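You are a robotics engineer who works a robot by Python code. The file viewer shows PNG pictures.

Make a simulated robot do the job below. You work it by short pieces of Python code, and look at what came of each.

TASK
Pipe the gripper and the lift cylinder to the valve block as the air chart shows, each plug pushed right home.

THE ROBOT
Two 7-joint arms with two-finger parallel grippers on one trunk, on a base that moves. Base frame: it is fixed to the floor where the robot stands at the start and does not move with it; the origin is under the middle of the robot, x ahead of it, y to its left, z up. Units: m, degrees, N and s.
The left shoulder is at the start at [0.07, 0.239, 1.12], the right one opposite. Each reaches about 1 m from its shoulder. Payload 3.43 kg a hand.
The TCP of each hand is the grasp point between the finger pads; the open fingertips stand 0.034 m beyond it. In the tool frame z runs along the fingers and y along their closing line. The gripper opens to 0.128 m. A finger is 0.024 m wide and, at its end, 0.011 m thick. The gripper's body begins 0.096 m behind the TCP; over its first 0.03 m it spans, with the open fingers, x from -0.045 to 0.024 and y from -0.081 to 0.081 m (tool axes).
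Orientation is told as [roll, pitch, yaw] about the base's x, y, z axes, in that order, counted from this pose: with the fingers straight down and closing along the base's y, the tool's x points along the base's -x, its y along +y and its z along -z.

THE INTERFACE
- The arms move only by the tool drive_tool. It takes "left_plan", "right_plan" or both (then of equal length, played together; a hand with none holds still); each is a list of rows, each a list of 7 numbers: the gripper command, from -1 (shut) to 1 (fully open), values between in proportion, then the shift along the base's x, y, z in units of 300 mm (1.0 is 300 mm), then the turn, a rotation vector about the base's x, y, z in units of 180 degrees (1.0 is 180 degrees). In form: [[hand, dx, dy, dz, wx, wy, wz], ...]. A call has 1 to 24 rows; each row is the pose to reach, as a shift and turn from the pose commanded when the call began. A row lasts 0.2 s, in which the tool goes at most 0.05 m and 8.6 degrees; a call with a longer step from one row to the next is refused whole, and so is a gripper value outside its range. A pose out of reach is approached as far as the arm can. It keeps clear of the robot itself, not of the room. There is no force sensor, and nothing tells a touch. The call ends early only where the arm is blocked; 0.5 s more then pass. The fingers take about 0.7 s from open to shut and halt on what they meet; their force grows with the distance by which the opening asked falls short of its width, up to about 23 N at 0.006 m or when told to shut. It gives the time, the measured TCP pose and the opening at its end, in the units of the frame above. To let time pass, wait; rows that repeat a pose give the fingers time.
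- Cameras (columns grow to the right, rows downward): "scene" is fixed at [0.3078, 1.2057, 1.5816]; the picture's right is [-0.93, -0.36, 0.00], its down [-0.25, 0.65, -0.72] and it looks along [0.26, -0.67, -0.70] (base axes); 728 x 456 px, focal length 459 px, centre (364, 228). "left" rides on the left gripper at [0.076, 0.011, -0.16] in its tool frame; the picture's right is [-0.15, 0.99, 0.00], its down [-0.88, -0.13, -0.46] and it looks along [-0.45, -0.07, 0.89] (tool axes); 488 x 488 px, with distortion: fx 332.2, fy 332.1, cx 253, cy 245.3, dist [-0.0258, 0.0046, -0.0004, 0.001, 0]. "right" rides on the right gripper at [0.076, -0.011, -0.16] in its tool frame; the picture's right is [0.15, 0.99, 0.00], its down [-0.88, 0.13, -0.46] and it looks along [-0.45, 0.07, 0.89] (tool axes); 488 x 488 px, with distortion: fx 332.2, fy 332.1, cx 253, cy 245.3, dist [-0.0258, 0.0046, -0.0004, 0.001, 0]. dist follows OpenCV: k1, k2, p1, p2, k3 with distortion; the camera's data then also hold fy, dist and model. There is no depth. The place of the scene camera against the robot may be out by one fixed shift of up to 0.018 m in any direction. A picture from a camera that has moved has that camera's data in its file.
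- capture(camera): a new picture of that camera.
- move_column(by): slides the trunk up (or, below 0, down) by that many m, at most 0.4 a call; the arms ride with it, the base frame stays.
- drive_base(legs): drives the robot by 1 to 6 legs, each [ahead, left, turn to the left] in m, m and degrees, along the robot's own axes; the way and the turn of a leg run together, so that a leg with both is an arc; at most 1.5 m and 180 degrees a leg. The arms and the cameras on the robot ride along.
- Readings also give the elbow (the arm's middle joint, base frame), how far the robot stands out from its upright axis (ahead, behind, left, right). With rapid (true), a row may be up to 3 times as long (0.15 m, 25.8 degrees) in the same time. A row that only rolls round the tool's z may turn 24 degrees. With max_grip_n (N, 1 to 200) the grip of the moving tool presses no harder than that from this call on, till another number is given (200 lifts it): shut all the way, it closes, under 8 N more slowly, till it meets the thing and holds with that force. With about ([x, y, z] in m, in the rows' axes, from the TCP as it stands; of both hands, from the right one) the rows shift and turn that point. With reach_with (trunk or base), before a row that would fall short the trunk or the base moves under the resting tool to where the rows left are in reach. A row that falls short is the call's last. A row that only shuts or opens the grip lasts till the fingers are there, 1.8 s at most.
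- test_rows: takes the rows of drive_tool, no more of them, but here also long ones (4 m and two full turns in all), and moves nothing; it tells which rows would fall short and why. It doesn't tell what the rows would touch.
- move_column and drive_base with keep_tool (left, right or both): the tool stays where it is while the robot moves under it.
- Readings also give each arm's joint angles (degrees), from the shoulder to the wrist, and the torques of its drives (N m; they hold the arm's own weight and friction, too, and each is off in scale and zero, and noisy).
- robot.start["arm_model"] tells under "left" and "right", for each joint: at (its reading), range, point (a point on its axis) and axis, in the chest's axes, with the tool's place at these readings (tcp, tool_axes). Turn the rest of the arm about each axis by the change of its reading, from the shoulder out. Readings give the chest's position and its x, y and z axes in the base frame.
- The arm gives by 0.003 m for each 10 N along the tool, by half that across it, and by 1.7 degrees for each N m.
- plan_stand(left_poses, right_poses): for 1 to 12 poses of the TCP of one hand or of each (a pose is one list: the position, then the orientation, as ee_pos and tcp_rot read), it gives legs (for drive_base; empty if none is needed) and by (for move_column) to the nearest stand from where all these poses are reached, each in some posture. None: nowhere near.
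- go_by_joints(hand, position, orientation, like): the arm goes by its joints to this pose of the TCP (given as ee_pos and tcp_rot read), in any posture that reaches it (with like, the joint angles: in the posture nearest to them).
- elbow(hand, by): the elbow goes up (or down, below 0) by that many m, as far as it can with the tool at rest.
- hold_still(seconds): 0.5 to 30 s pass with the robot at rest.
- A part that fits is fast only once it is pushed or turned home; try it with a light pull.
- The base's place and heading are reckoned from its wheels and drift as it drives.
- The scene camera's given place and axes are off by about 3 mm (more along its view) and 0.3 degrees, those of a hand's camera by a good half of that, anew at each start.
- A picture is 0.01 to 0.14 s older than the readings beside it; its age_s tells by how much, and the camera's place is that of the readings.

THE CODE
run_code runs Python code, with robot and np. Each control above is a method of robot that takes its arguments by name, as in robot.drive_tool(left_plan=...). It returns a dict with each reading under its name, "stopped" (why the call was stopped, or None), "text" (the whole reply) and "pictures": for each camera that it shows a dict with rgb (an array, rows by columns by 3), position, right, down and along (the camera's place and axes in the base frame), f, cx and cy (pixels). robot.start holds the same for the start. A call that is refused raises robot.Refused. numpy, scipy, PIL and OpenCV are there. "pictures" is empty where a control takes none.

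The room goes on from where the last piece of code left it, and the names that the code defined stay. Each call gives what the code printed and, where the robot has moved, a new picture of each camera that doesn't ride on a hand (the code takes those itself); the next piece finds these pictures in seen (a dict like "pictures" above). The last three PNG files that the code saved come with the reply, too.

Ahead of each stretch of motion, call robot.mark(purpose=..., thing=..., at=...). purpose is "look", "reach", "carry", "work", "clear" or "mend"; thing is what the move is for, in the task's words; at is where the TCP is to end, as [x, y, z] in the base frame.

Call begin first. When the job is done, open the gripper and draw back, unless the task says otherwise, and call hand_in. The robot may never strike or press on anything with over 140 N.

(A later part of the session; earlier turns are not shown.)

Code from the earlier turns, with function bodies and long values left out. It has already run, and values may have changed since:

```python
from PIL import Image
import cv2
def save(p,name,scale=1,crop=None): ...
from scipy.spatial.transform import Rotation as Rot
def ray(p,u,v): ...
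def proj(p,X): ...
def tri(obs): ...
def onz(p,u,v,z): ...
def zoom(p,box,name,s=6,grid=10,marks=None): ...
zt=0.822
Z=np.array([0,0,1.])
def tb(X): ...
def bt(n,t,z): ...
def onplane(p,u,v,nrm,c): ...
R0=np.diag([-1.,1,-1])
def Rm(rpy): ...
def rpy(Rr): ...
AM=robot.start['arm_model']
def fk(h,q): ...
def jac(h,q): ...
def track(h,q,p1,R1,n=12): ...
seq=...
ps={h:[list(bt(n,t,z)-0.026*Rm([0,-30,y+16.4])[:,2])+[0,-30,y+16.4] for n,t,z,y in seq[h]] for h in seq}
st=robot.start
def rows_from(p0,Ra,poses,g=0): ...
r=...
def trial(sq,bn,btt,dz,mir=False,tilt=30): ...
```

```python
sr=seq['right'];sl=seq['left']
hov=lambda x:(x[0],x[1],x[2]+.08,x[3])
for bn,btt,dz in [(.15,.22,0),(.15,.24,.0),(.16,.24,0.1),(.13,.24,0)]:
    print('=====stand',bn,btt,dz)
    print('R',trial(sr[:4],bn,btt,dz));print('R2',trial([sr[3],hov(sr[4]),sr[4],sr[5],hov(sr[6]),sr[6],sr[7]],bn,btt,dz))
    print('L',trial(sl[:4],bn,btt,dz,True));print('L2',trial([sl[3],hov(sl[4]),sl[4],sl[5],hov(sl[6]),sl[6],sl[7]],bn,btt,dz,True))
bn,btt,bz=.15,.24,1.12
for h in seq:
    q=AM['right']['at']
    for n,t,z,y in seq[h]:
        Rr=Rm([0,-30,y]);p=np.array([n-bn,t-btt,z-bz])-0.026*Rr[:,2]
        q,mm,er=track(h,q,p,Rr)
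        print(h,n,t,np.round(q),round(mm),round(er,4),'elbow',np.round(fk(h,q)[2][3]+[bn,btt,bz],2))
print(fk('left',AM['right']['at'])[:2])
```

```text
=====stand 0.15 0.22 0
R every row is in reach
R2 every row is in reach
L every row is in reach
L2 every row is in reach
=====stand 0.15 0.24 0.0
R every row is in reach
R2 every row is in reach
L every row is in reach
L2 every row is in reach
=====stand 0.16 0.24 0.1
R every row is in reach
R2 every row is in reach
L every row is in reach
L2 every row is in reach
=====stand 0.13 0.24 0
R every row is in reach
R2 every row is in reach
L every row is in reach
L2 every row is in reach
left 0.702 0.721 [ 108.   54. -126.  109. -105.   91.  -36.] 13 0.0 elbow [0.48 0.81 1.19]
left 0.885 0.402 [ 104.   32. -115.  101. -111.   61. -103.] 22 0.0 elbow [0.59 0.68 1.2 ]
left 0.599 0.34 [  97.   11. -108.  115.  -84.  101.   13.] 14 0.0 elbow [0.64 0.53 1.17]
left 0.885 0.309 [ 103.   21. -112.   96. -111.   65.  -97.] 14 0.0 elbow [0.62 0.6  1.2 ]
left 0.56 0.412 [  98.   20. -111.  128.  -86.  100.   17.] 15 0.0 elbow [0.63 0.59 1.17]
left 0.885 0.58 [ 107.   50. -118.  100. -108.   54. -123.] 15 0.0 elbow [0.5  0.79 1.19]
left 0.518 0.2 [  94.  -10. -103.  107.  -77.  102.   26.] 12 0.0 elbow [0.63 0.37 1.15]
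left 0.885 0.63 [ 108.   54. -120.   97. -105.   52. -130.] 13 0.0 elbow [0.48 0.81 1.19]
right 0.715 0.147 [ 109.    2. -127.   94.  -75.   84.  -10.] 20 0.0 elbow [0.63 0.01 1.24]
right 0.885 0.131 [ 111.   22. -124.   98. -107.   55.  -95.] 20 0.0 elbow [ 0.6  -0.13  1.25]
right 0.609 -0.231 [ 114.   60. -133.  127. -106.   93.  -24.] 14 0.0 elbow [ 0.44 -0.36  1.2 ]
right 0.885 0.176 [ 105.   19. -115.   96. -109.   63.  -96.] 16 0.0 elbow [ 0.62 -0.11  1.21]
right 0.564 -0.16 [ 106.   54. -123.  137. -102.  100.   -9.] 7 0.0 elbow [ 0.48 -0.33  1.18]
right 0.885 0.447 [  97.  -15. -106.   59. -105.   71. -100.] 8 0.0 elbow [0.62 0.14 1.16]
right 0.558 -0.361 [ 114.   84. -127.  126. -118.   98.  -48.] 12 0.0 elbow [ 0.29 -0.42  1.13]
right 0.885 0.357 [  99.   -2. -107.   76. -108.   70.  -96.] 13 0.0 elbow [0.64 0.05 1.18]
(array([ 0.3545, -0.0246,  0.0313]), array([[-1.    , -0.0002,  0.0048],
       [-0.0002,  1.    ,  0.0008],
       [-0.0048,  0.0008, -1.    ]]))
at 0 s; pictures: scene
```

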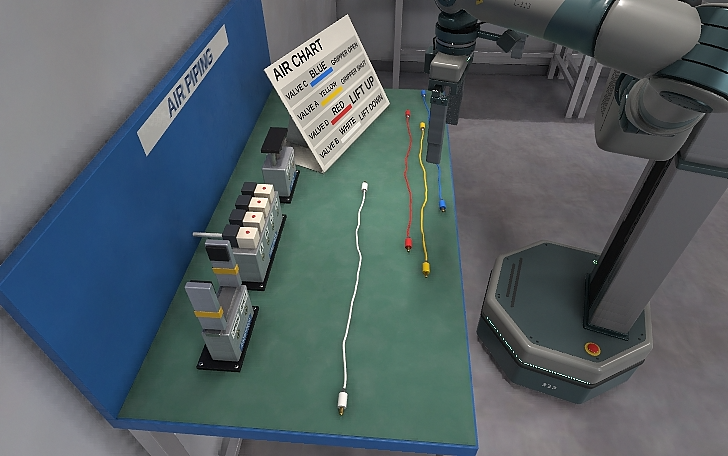

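```python
q0=np.array(AM['left']['at'])
for tgt,yaw,tilt in [((.70,.70,.95),90,30),((.66,.66,1.1),60,30)]:
    Rr=Rm([0,-tilt,yaw]);p=np.array(tgt)-[bn,btt,bz]
    q1,mm,er=track('left',AM['right']['at'],p,Rr);print(np.round(q1),mm)
    for s in np.linspace(0,1,9):
        q=q0+(q1-q0)*s;pp,RR,pts=fk('left',q)
        print(round(s,2),'tcp',np.round(pp+[bn,btt,bz],2),'z',np.round(RR[:,2],2),'elbow',np.round(pts[3]+[bn,btt,bz],2),'wrist',np.round(pts[5]+[bn,btt,bz],2))
```

```text
[ 118.   55. -123.  110.  -97.   99.  -39.] 15.556073038932254
0.0 tcp [0.58 0.71 1.13] z [ 0.01  0.   -1.  ] elbow [0.27 0.83 1.36] wrist [0.58 0.71 1.37]
0.12 tcp [0.67 0.83 1.13] z [ 0.52  0.15 -0.84] elbow [0.22 0.87 1.3 ] wrist [0.55 0.79 1.33]
0.25 tcp [0.73 0.88 1.15] z [ 0.85  0.2  -0.48] elbow [0.2  0.89 1.23] wrist [0.53 0.84 1.26]
0.38 tcp [0.78 0.84 1.17] z [ 0.99 -0.01 -0.11] elbow [0.21 0.9  1.16] wrist [0.55 0.84 1.19]
0.5 tcp [0.79 0.71 1.16] z [ 0.9  -0.44  0.09] elbow [0.26 0.91 1.12] wrist [0.58 0.81 1.14]
0.62 tcp [0.76 0.56 1.1 ] z [ 0.54 -0.84 -0.06] elbow [0.32 0.89 1.1 ] wrist [0.63 0.76 1.11]
0.75 tcp [0.69 0.49 0.99] z [ 0.11 -0.85 -0.52] elbow [0.38 0.87 1.11] wrist [0.67 0.69 1.11]
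0.88 tcp [0.67 0.55 0.9 ] z [-0.09 -0.3  -0.95] elbow [0.43 0.85 1.16] wrist [0.69 0.63 1.13]
1.0 tcp [0.7  0.7  0.95] z [ 0.    0.5  -0.87] elbow [0.46 0.81 1.23] wrist [0.7  0.58 1.15]
[ 130.   60. -109.  122.  -92.  108.  -65.] 7.30790896927995
0.0 tcp [0.58 0.71 1.13] z [ 0.01  0.   -1.  ] elbow [0.27 0.83 1.36] wrist [0.58 0.71 1.37]
0.12 tcp [0.67 0.81 1.15] z [ 0.57  0.13 -0.81] elbow [0.21 0.87 1.3 ] wrist [0.54 0.78 1.35]
0.25 tcp [0.73 0.85 1.21] z [ 0.92  0.13 -0.37] elbow [0.19 0.89 1.24] wrist [0.51 0.81 1.3 ]
0.38 tcp [0.75 0.79 1.27] z [ 0.99 -0.12  0.08] elbow [0.2  0.9  1.18] wrist [0.52 0.82 1.26]
0.5 tcp [0.73 0.66 1.29] z [ 0.78 -0.56  0.28] elbow [0.24 0.91 1.14] wrist [0.54 0.79 1.23]
0.62 tcp [0.67 0.52 1.24] z [ 0.39 -0.92  0.07] elbow [0.3  0.9  1.12] wrist [0.58 0.74 1.22]
0.75 tcp [0.62 0.47 1.13] z [ 0.08 -0.88 -0.48] elbow [0.35 0.88 1.14] wrist [0.6  0.68 1.24]
0.88 tcp [0.63 0.53 1.05] z [ 0.07 -0.33 -0.94] elbow [0.39 0.86 1.2 ] wrist [0.61 0.61 1.27]
1.0 tcp [0.66 0.66 1.1 ] z [ 0.25  0.43 -0.87] elbow [0.41 0.83 1.27] wrist [0.6  0.56 1.3 ]
at 0 s; pictures: none, as the robot has not moved
```

```python
robot.mark(purpose='reach',thing='white tube',at=list(bt(.58,.71,1.13)))
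r=robot.drive_base(legs=[[0.1143,0.259,16.4]])
print(r['text'])
def cap(c):
    r=robot.capture(camera=c);p=r['pictures'][c];p['st']={k:v for k,v in r.items() if k not in('pictures','text')};return p
L1=cap('left');R1=cap('right');print(L1['st'])
save(L1,'l.png',2);save(R1,'r.png',2)
```

```text
clock: 2.8
left_ee_pos: [0.3681, 0.8546, 1.1296]
left_tcp_rot: [0.0, 0.1, 15.8]
left_grip_width: 0.1281
left_joint angles: [-5.2, 122.4, 18.2, 109.7, 124.2, -89.2, 26.3]
left_joint torques: [9.61, 18.87, 6.7, -4.94, 0.01, -0.15, -0.05]
left_elbow: [0.0276, 0.8862, 1.3523]
right_ee_pos: [0.4144, 0.4005, 1.1487]
right_tcp_rot: [-0.1, 0.1, 15.8]
right_grip_width: 0.1281
right_joint angles: [125.6, 13.9, -82.0, 115.2, -51.8, 89.3, -76.5]
right_joint torques: [16.29, 0.1, 8.05, -1.88, -0.26, -0.08, -0.31]
right_elbow: [0.5534, 0.0889, 1.3697]
trunk travel left (down, up): [-0.6, 0.34]
robot x, y, heading: [0.0763, 0.2766, 15.9]
stands out: [0.497, 0.299, 0.684, 0.377]
chest position: [0.0771, 0.2815, 1.12]
chest axes: [[0.9621, 0.2726, -0.0028], [-0.2726, 0.9621, -0.0013], [0.0023, 0.002, 1.0]]
{'stopped': None, 'taken': ''}
at 3 s; pictures: scene, l.png, r.png
```

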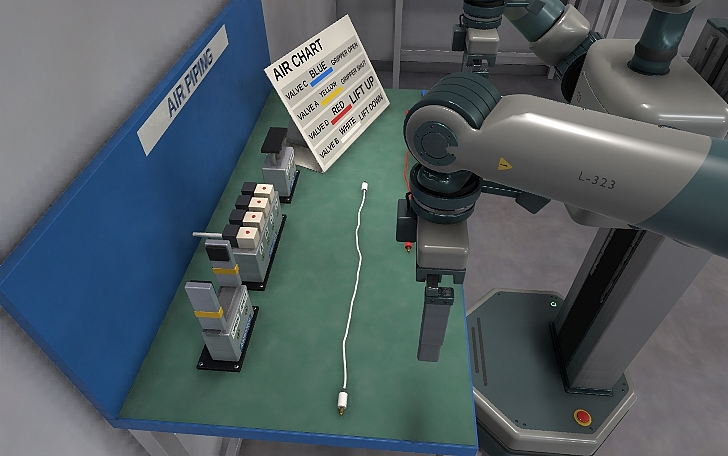

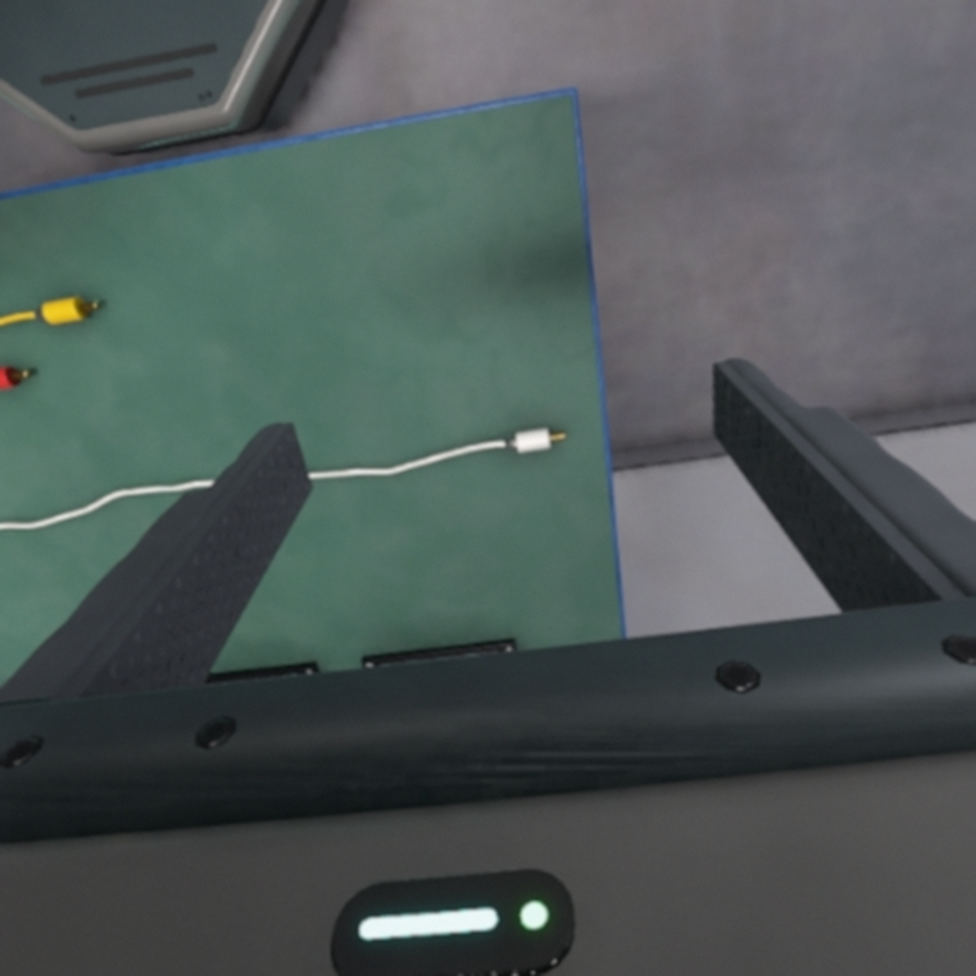

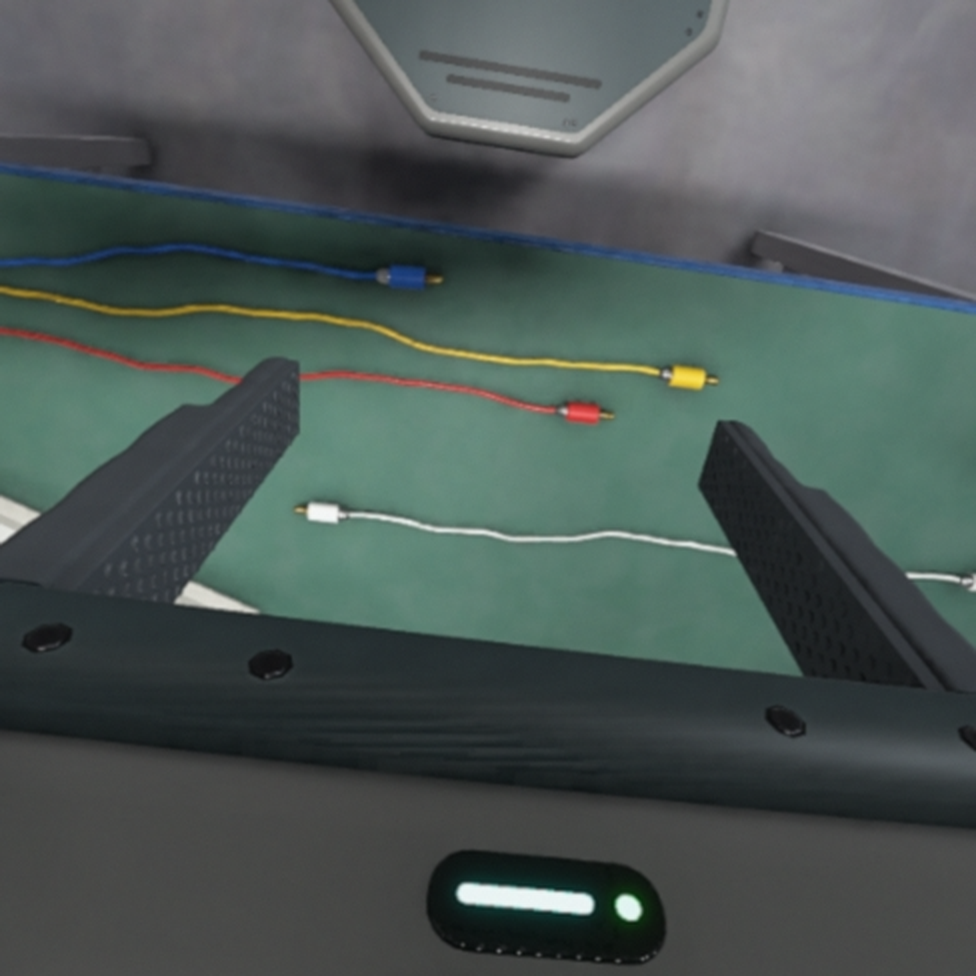

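```python
print('yel1',tb(tri([(L1,63/2,310/2),(R1,686/2,377/2)])[0]),tri([(L1,63/2,310/2),(R1,686/2,377/2)])[1])
for nm,p,uv in [('wh1',L1,(532/2,440/2)),('wh1tip',L1,(565/2,437/2)),('wh2',R1,(323/2,512/2)),('wh2tip',R1,(296/2,510/2)),('red1',R1,(582/2,412/2)),('blue1',R1,(407/2,277/2)),('yel1',R1,(686/2,377/2))]:
    print(nm,tb(onz(p,*uv,.832)))
print('edge',tb(onz(L1,2/2,194/2,zt)),tb(onz(L1,576/2,89/2,zt)),tb(onz(R1,2/2,170/2,zt)),tb(onz(R1,974/2,305/2,zt)))
zoom(L1,(235,200,295,240),'a.png',14)
zoom(R1,(135,236,195,276),'b.png',14)
zoom(R1,(180,120,370,220),'c.png',7)
```

```text
yel1 [0.5652 0.4081 0.8313] [0.0006890061216493927, 0.0006890061216493571]
wh1 [0.712  0.7142 0.832 ]
wh1tip [0.7134 0.7388 0.832 ]
wh2 [0.7165 0.1429 0.832 ]
wh2tip [0.7177 0.1208 0.832 ]
red1 [0.602  0.3368 0.832 ]
blue1 [0.5211 0.198  0.832 ]
yel1 [0.5643 0.4079 0.832 ]
edge [0.4895 0.395  0.822 ] [0.4914 0.7721 0.822 ] [ 0.489  -0.0785  0.822 ] [0.4849 0.605  0.822 ]
at 3 s; pictures: a.png, b.png, c.png
```

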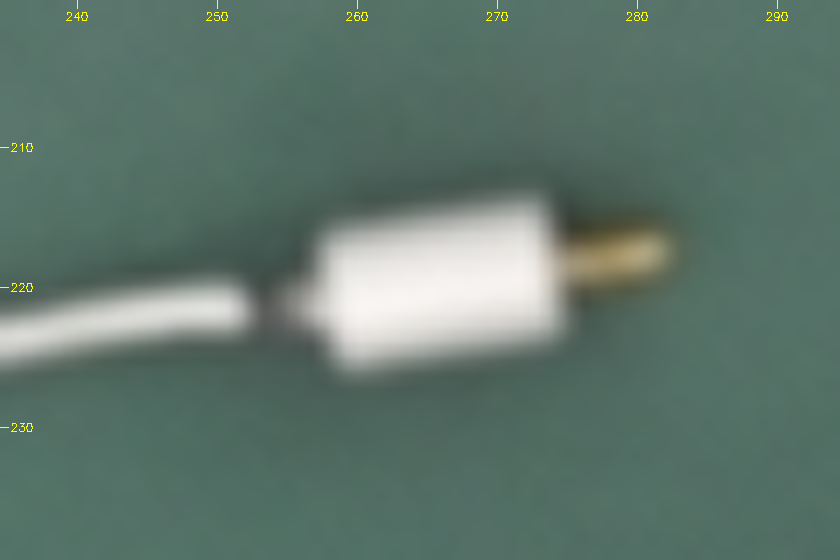

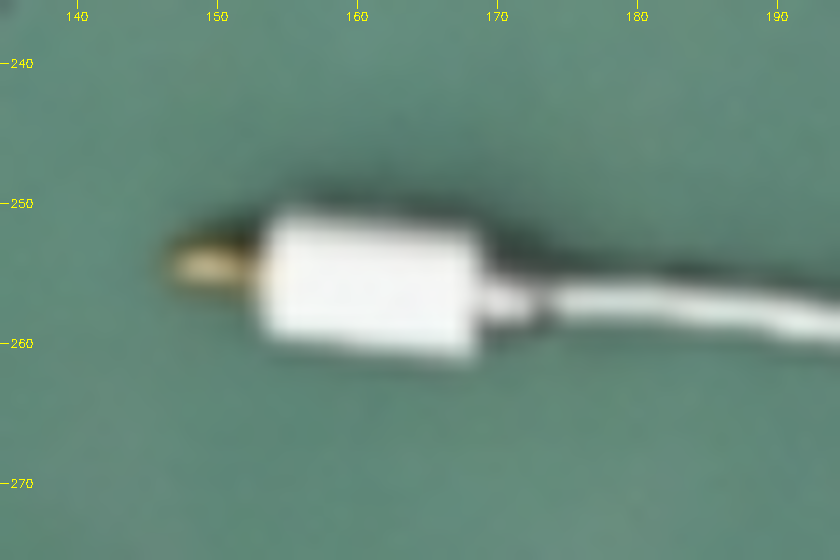

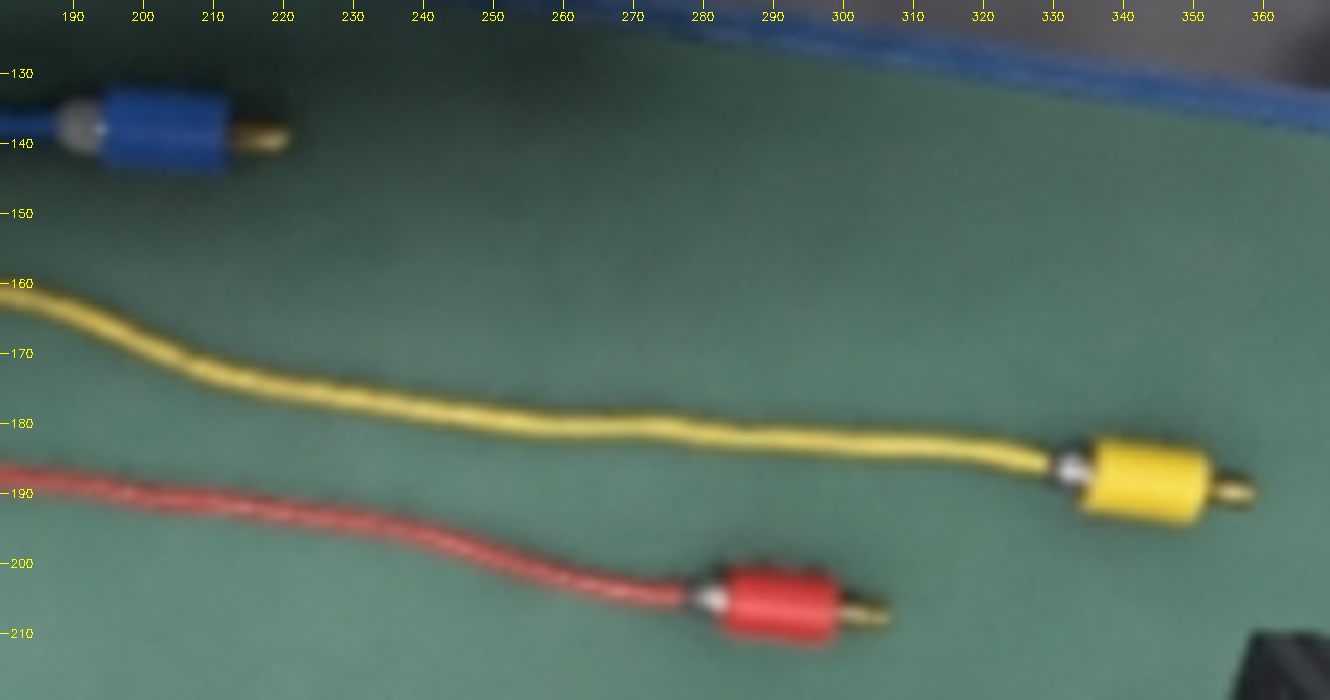

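```python
TILT=30
def Rt(yaw,tilt=TILT): return Rm([0,-tilt,yaw+16.4])
CMD={};GR={'left':1.,'right':1.};LAST={}
def upd(r):
    for k,v in r.items():
        if k not in('pictures',): LAST[k]=v
upd(r)
def meas(h): return np.array(LAST[h+'_ee_pos']),Rm(LAST[h+'_tcp_rot'])
def cap(c):
    p=robot.capture(camera=c)['pictures'][c]
    if c!='scene': p['tcp'],p['R']=meas(c);p['hand']=c;p['w']=LAST[c+'_grip_width']
    return p
for p,c in((L1,'left'),(R1,'right')): p['tcp'],p['R']=meas(c);p['hand']=c
def gw(w): return w/0.128*2-1
def show(r=None):
    for h in('left','right'):
        p,Rr=meas(h);a=rpy(Rr)-[0,0,16.4]
        print(h,'tcp(n,t,z)',tb(p),'rot',np.round(a,1),'w',LAST[h+'_grip_width'],'q',LAST[h+'_joint angles'],'tau',LAST[h+'_joint torques'], 'err',(np.round(tb(p-CMD[h][0])*1000,1) if h in CMD else ''))
    print('clock',LAST['clock'],'stopped',LAST['stopped'])
tgt=bt(.712,.695,.96)
robot.mark(purpose='reach',thing='white tube, left plug',at=list(tgt))
r=robot.go_by_joints(hand='left',position=list(tgt),orientation=[0,-30,88+16.4],like=[116,55,-123,110,-98,98,-39])
upd(r);CMD['left']=(tgt,Rt(88));CMD['right']=meas('right');show();print(r['text'])
L2=cap('left');save(L2,'l.png',2)
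```

```text
left tcp(n,t,z) [0.7121 0.6942 0.9598] rot [ -0.1 -30.   88. ] w 0.1281 q [116.6, 54.9, -118.8, 111.4, -97.6, 101.8, -40.1] tau [20.15, -6.45, 8.63, -1.59, -0.1, 0.4, -0.07] err [ 0.1 -0.8 -0.2]
right tcp(n,t,z) [0.5123 0.2666 1.1489] rot [-0.1  0.1 -0.6] w 0.1281 q [126.0, 13.9, -82.3, 115.2, -51.6, 88.9, -76.6] tau [16.31, 0.91, 8.8, -1.84, -0.04, -0.14, -0.29] err [0. 0. 0.]
clock 10.2 stopped None
clock: 10.2
left_ee_pos: [0.4871, 0.867, 0.9598]
left_tcp_rot: [-0.1, -30.0, 104.4]
left_grip_width: 0.1281
left_joint angles: [116.6, 54.9, -118.8, 111.4, -97.6, 101.8, -40.1]
left_joint torques: [20.15, -6.45, 8.63, -1.59, -0.1, 0.4, -0.07]
left_elbow: [0.2248, 0.9195, 1.2266]
right_ee_pos: [0.4162, 0.4004, 1.1489]
right_tcp_rot: [-0.1, 0.1, 15.8]
right_grip_width: 0.1281
right_joint angles: [126.0, 13.9, -82.3, 115.2, -51.6, 88.9, -76.6]
right_joint torques: [16.31, 0.91, 8.8, -1.84, -0.04, -0.14, -0.29]
right_elbow: [0.5508, 0.0908, 1.3739]
trunk travel left (down, up): [-0.6, 0.34]
robot x, y, heading: [0.0763, 0.2766, 15.9]
stands out: [0.638, 0.299, 0.659, 0.376]
chest position: [0.0782, 0.281, 1.1202]
chest axes: [[0.9621, 0.2726, -0.0037], [-0.2726, 0.9621, -0.0014], [0.0031, 0.0023, 1.0]]
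at 10 s; pictures: scene, l.png
```

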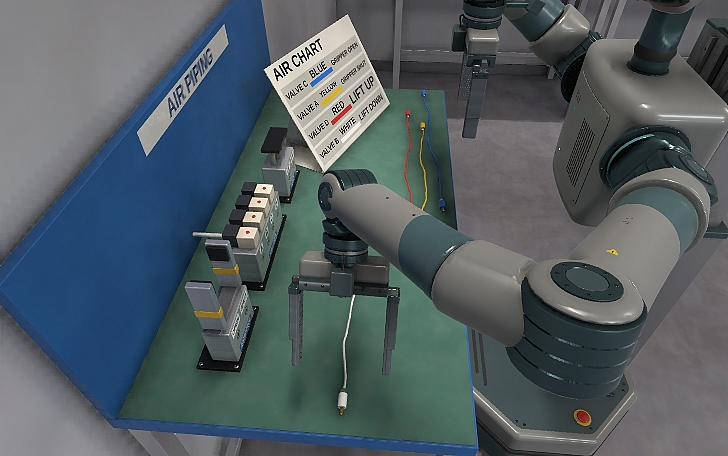

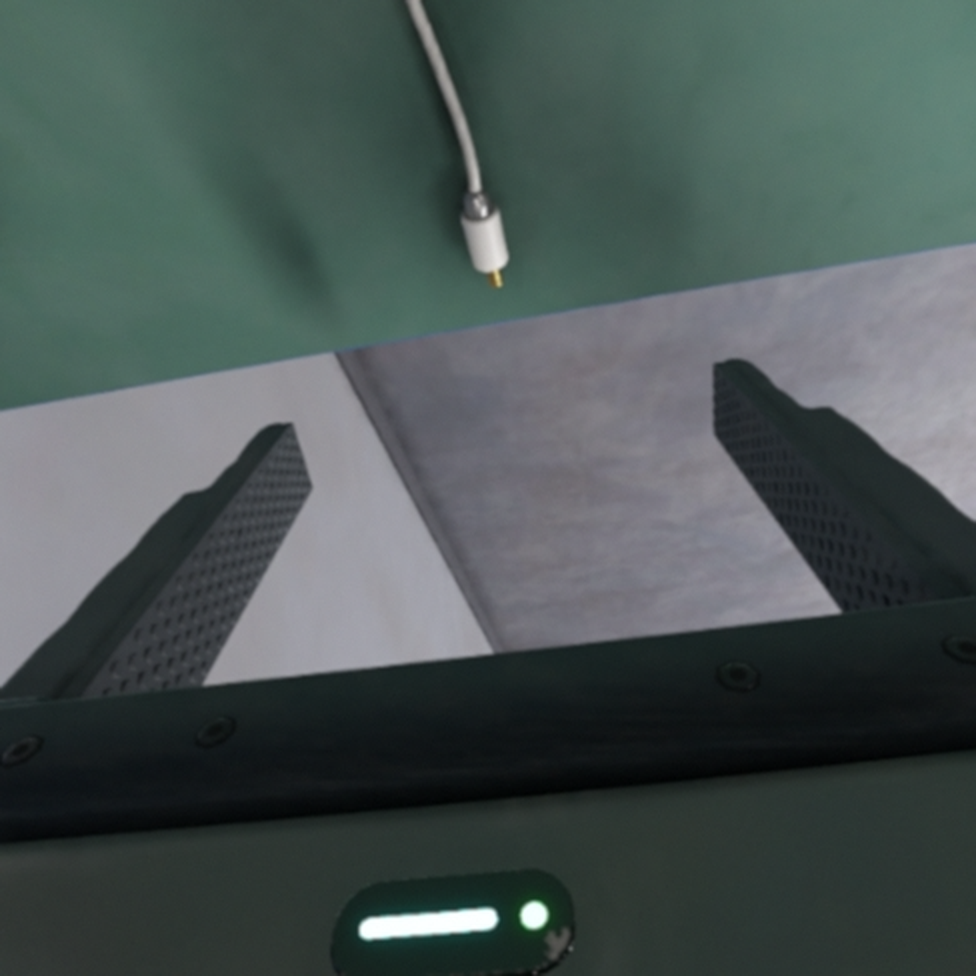

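```python
def ease(s): return s*s*(3-2*s)*0.6+s*0.4
def path(h,wps):
    # wps: list of (p,R); returns function of s in 0..1 and its cost in rows
    pts=[CMD[h]]+list(wps);cost=[]
    for (a,Ra),(b,Rb) in zip(pts[:-1],pts[1:]):
        cost.append(max(np.linalg.norm(b-a)/.048,np.degrees(Rot.from_matrix(Rb@Ra.T).magnitude())/8.3,1e-6))
    cum=np.r_[0,np.cumsum(cost)]
    def f(s):
        c=s*cum[-1];i=min(np.searchsorted(cum,c,side='right')-1,len(cost)-1);u=(c-cum[i])/cost[i]
        (a,Ra),(b,Rb)=pts[i],pts[i+1]
        return a+(b-a)*u,Rot.from_rotvec(Rot.from_matrix(Rb@Ra.T).as_rotvec()*u).as_matrix()@Ra
    return f,cum[-1]
def send(traj,**kw):
    # traj: {hand:[(g,p,R),...]}
    n=len(next(iter(traj.values())))
    for i0 in range(0,n,24):
        args={}
        for h,tr in traj.items():
            p0,Ra=CMD[h]
            args[h+'_plan']=[[float(np.clip(g,-1,1))]+[float(x) for x in (p-p0)/.3]+[float(x) for x in Rot.from_matrix(Rr@Ra.T).as_rotvec()/np.pi] for g,p,Rr in tr[i0:i0+24]]
        r=robot.drive_tool(**args,**kw);upd(r)
        for h,tr in traj.items():
            g,p,Rr=tr[i0:i0+24][-1];CMD[h]=(p,Rr);GR[h]=g
        if r['stopped']:
            print('STOPPED',r['text']);return r
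    return r
def plan(left=None,right=None,gl=None,gr=None,n=None,slow=1.0):
    fs={}
    for h,w in(('left',left),('right',right)):
        if w is not None: fs[h]=path(h,w)
    if n is None: n=max(1,int(np.ceil(max(c for f,c in fs.values())*1.3*slow)))
    traj={}
    for h,(f,c) in fs.items():
        g=gl if h=='left' else gr
        traj[h]=[]
        for k in range(1,n+1):
            s=ease(k/n);gg=GR[h] if g is None else GR[h]+(g-GR[h])*min(1,k/max(1,.7*n))
            traj[h].append((gg,*f(s)))
    return traj
def test(traj):
    args={}
    for h,tr in traj.items():
        p0,Ra=CMD[h]
        args[h+'_plan']=[[float(g)]+[float(x) for x in (p-p0)/.3]+[float(x) for x in Rot.from_matrix(Rr@Ra.T).as_rotvec()/np.pi] for g,p,Rr in tr[:24]]
    return robot.test_rows(**args)['text']
def move(left=None,right=None,gl=None,gr=None,n=None,slow=1.0,**kw):
    return send(plan(left,right,gl,gr,n,slow),**kw)
tgt=bt(.7165,.162,.95)
tr=plan(right=[(tgt,Rt(-88))],gr=gw(.045));t_=test(tr);print(t_,len(tr['right']))
if 'every row' in t_:
    robot.mark(purpose='reach',thing='white tube, right plug',at=list(tgt))
    send(tr);show()
    R2=cap('right');save(R2,'r.png',2)
```

```text
every row is in reach 15
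left tcp(n,t,z) [0.7121 0.6942 0.9595] rot [ -0.1 -30.   88. ] w 0.1281 q [116.7, 55.0, -118.7, 111.4, -97.5, 101.8, -40.0] tau [19.76, -7.31, 8.01, -2.17, -0.29, 0.33, -0.05] err [ 0.1 -0.8 -0.5]
right tcp(n,t,z) [0.7138 0.1633 0.9512] rot [  0.2 -30.3 -87.8] w 0.045 q [119.1, 4.3, -123.2, 96.9, -69.1, 88.8, -14.5] tau [22.74, 1.96, 8.73, -0.24, -0.14, 0.51, -0.35] err [-2.7  1.3  1.2]
clock 14.4 stopped None
at 14 s; pictures: scene, r.png
```

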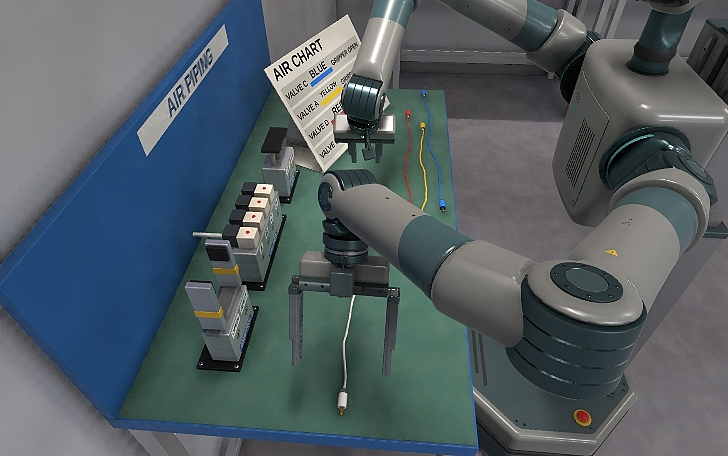

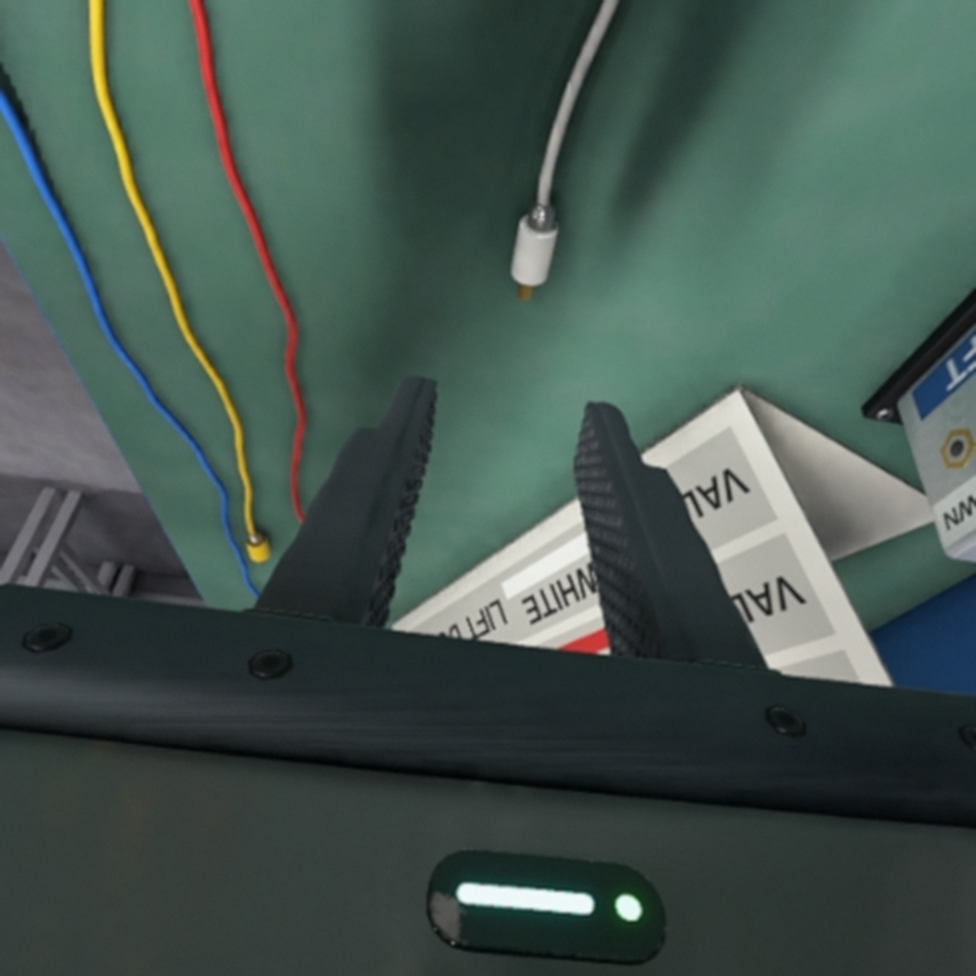

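```python
from scipy.optimize import minimize,least_squares
from scipy.ndimage import map_coordinates,gaussian_filter
PL=dict(r=.008,l=.024,sr=.0025,sl=.012)
def axis(yaw,pit=0): 
    y=np.radians(yaw+16.4);p=np.radians(pit);return np.array([np.cos(y)*np.cos(p),np.sin(y)*np.cos(p),np.sin(p)])
def circ(c,a,r,n=36):
    u=np.cross(a,Z);u/=np.linalg.norm(u);v=np.cross(u,a);t=np.linspace(0,2*np.pi,n+1)
    return c+r*(np.outer(np.cos(t),u)+np.outer(np.sin(t),v))
def sil(p,c,a,r,l):
    # silhouette of cylinder: two side lines and the two end arcs on the camera's side/far side
    o=np.array(p['position']);w=o-c;w=w-a*(w@a);d=np.linalg.norm(w);w/=d;u=np.cross(a,w);al=np.arccos(r/d)
    out=[]
    for s in(1,-1):
        e=np.cos(al)*w+s*np.sin(al)*u;out.append(c+r*e+np.outer(np.linspace(-.45,.45,12)*l,a))
    t=np.linspace(-al*.9,al*.9,14)
    for s in(1,-1): out.append(c+s*a*l/2+r*(np.outer(np.cos(t),w)+np.outer(np.sin(t),u)))
    return out
def plugcurves(p,c,a,PL=PL):
    b=sil(p,c,a,PL['r'],PL['l']);s=sil(p,c+a*(PL['l']/2+PL['sl']/2),a,PL['sr'],PL['sl'])
    return b,s
def overlay(p,curves,box=None,s=10,half=35):
    uv=[proj(p,c).reshape(-1,2) for c in curves]
    if box is None:
        m=np.vstack(uv).mean(0).astype(int);m=np.clip(m,half,np.array(p['rgb'].shape[1::-1])-half);box=(m[0]-half,m[1]-half,m[0]+half,m[1]+half)
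    im=zoom(p,box,None,s)
    for c in uv:
        q=((c-box[:2]+.5)*s*16).astype(np.int32)
        if len(q)==1: cv2.drawMarker(im,tuple(int(x) for x in q[0]//16),(255,0,255),cv2.MARKER_CROSS,9,1)
        else: cv2.polylines(im,[q],False,(255,0,255),1,cv2.LINE_AA,4)
    return im
def samp(p,uv):
    if 'lab' not in p:
        p['lab']=gaussian_filter(p['rgb'].astype(float),(.5,.5,0))
    return np.stack([map_coordinates(p['lab'][...,k],[uv[:,1],uv[:,0]],order=1,mode='nearest') for k in range(3)],1)
def edge(p,C,d=1.0):
    uv=proj(p,C);t=np.gradient(uv,axis=0);n=np.stack([-t[:,1],t[:,0]],1);n/=np.linalg.norm(n,axis=1)[:,None]+1e-9
    return np.linalg.norm(samp(p,uv+n*d)-samp(p,uv-n*d),axis=1)
def fitplug(ps,c0,yaw0,freez=False,PL=PL):
    def mk(x): return c0+bt(x[0],x[1],x[2] if freez else 0)*1e-3,axis(yaw0+x[3]*2)
    def cost(x,d):
        c,a=mk(x);e=0
        for p in ps:
            b,s=plugcurves(p,c,a,PL)
            e+=sum(edge(p,C,d).mean() for C in b)+.5*sum(edge(p,C[7:],d).mean() for C in s[:2])+.4*edge(p,s[2],d).mean()
        return -e
    x=np.zeros(4)
    for d,sz in((4,3),(2,1.5),(1,.6)):
        x=minimize(cost,x,args=(d,),method='Nelder-Mead',options=dict(initial_simplex=np.vstack([x,x+np.eye(4)*sz]),xatol=.02,fatol=.02)).x
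    c,a=mk(x);return c,yaw0+x[3]*2,-cost(x,1)
def plugim(p,c,a,**k):
    b,s=plugcurves(p,c,a);return overlay(p,b+s[:3],**k)
def sv(ims,name): Image.fromarray(np.hstack(ims)).save(name)
c1,y1,e=fitplug([L1,L2],bt(.712,.714,.832),88,True);print(tb(c1),y1,e)
c2,y2,e=fitplug([R1,R2],bt(.7165,.143,.832),-88,True);print(tb(c2),y2,e)
sv([plugim(L1,c1,axis(y1)),plugim(L2,c1,axis(y1))],'a.png')
sv([plugim(R1,c2,axis(y2)),plugim(R2,c2,axis(y2))],'b.png')
def tips(p):
    return [p['tcp']+np.array([[-.012,s*p['w']/2,-.02],[-.012,s*p['w']/2,.034],[.012,s*p['w']/2,.034],[.012,s*p['w']/2,-.02]])@p['R'].T for s in(1,-1)]
Image.fromarray(np.vstack([overlay(L2,tips(L2),(110,160,390,270),5),overlay(R2,tips(R2),(110,160,390,270),5)])).save('c.png')
```

```text
[0.7142 0.7147 0.8285] 90.27444075170123 974.4839693797686
[0.7208 0.1413 0.8251] -89.14248331753963 991.6621319866914
at 14 s; pictures: a.png, b.png, c.png
```

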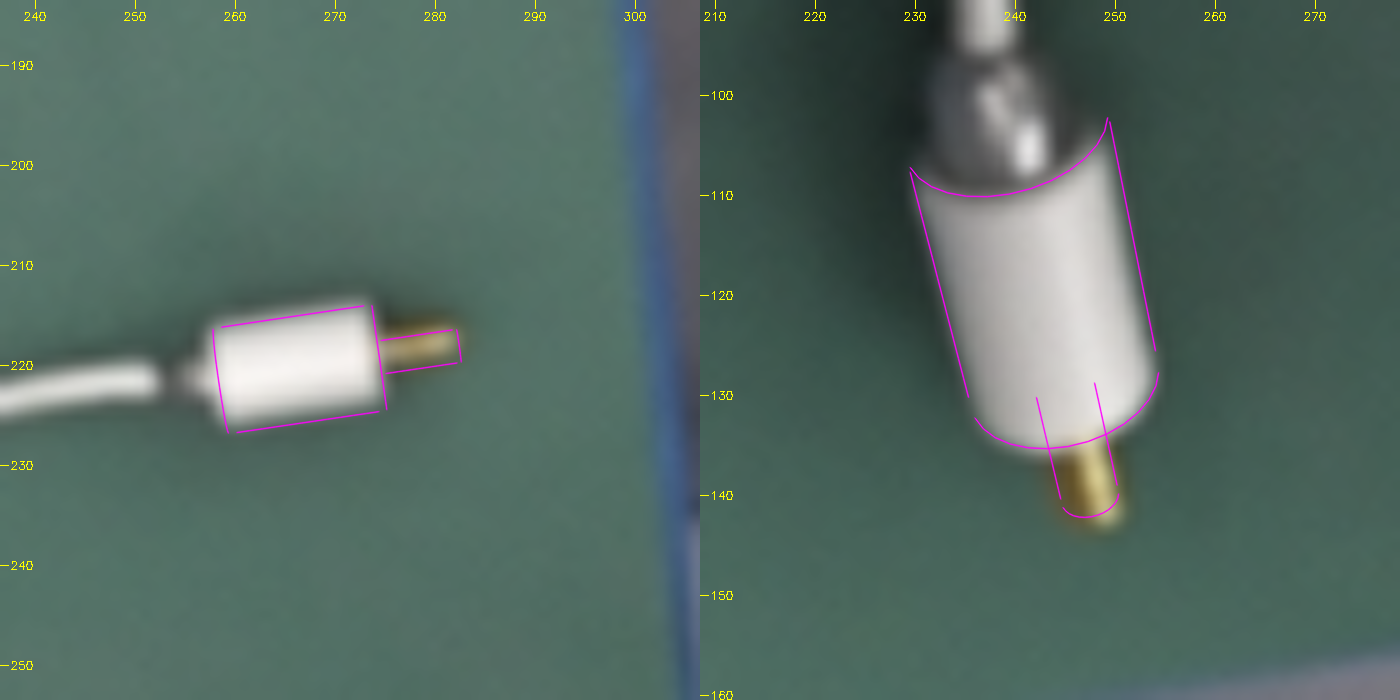

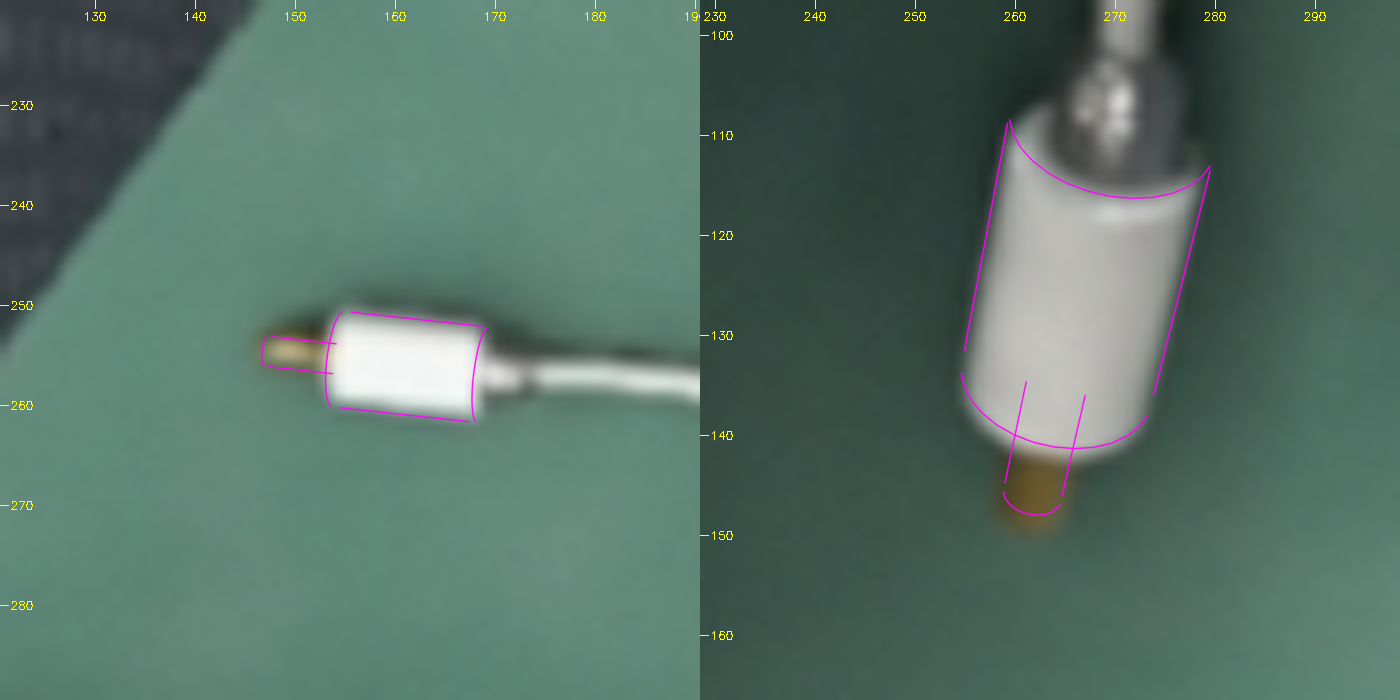

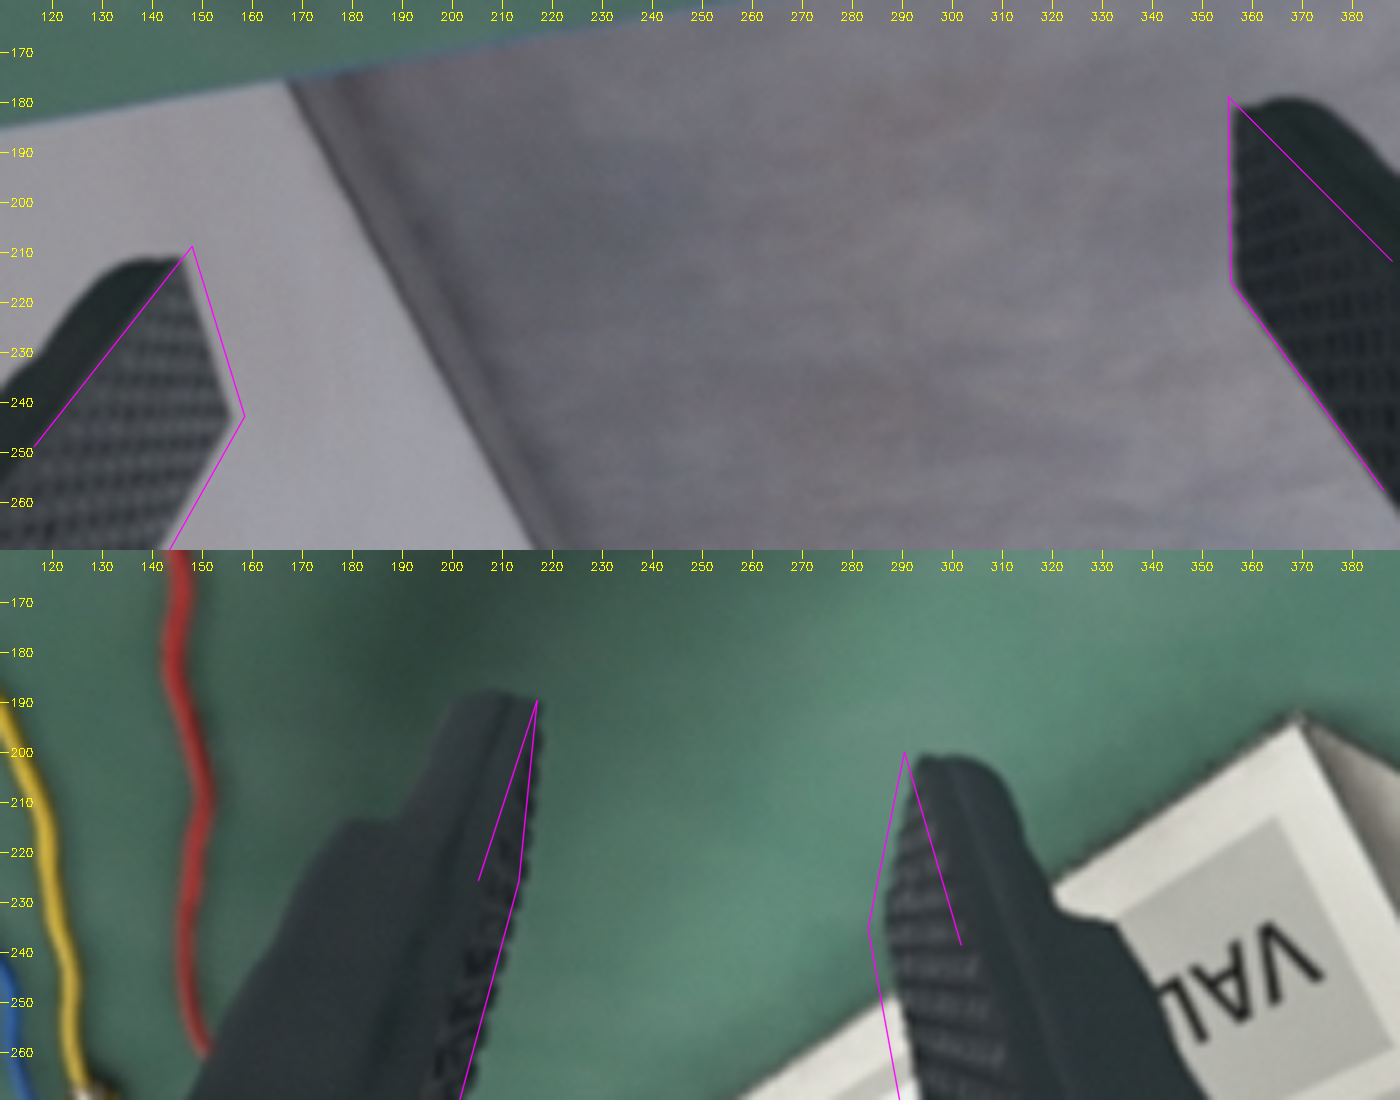

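```python
TILT=20
def Rt(yaw,tilt=None): return Rm([0,-(TILT if tilt is None else tilt),yaw+16.4])
FW=0.0139;UP=0.0296
def grasp(c,yaw,up=0): return (c-FW*axis(yaw)+(UP+up)*Z,Rt(yaw))
CMD['right']=meas('right')
gl_=grasp(bt(.7135,.7145,.830),90,.025);gr_=grasp(bt(.719,.143,.830),-89.5,.025)
tr=plan(left=[gl_],right=[gr_],gl=gw(.04),gr=gw(.04),n=5);t_=test(tr);print(t_)
if 'every row' in t_:
    robot.mark(purpose='reach',thing='white tube, both plugs',at=list(gl_[0]))
    send(tr);show()
    L3=cap('left');R3=cap('right')
    c1,y1,e=fitplug([L2,L3],c1,90,True);print(tb(c1),y1,e)
    c2,y2,e=fitplug([R2,R3],c2,-89,True);print(tb(c2),y2,e)
    sv([plugim(L2,c1,axis(y1)),plugim(L3,c1,axis(y1))],'a.png')
    sv([plugim(R2,c2,axis(y2)),plugim(R3,c2,axis(y2))],'b.png')
    Image.fromarray(np.hstack([L3['rgb'],R3['rgb']])).resize((1708,854),Image.LANCZOS).save('c.png')
```

```text
every row is in reach
left tcp(n,t,z) [0.7143 0.6997 0.884 ] rot [  0. -20.  90.] w 0.0403 q [108.8, 59.2, -117.4, 108.8, -98.1, 91.4, -41.4] tau [19.29, -5.34, 8.75, -1.29, -0.14, 0.1, 0.0] err [ 0.8 -0.9 -0.6]
right tcp(n,t,z) [0.7189 0.1563 0.8832] rot [ -0.2 -19.8 -89.8] w 0.0397 q [112.8, 10.2, -123.3, 99.7, -74.2, 79.0, -11.8] tau [23.05, -0.26, 9.09, 0.15, -0.18, 0.38, -0.31] err [-0.  -0.6 -1.4]
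clock 16.0 stopped None
[0.716  0.7258 0.8147] 91.34191104607645 943.4466556563495
[0.7226 0.1282 0.8103] -87.99835815911398 927.6595609962775
at 16 s; pictures: scene, a.png, b.png, c.png
```

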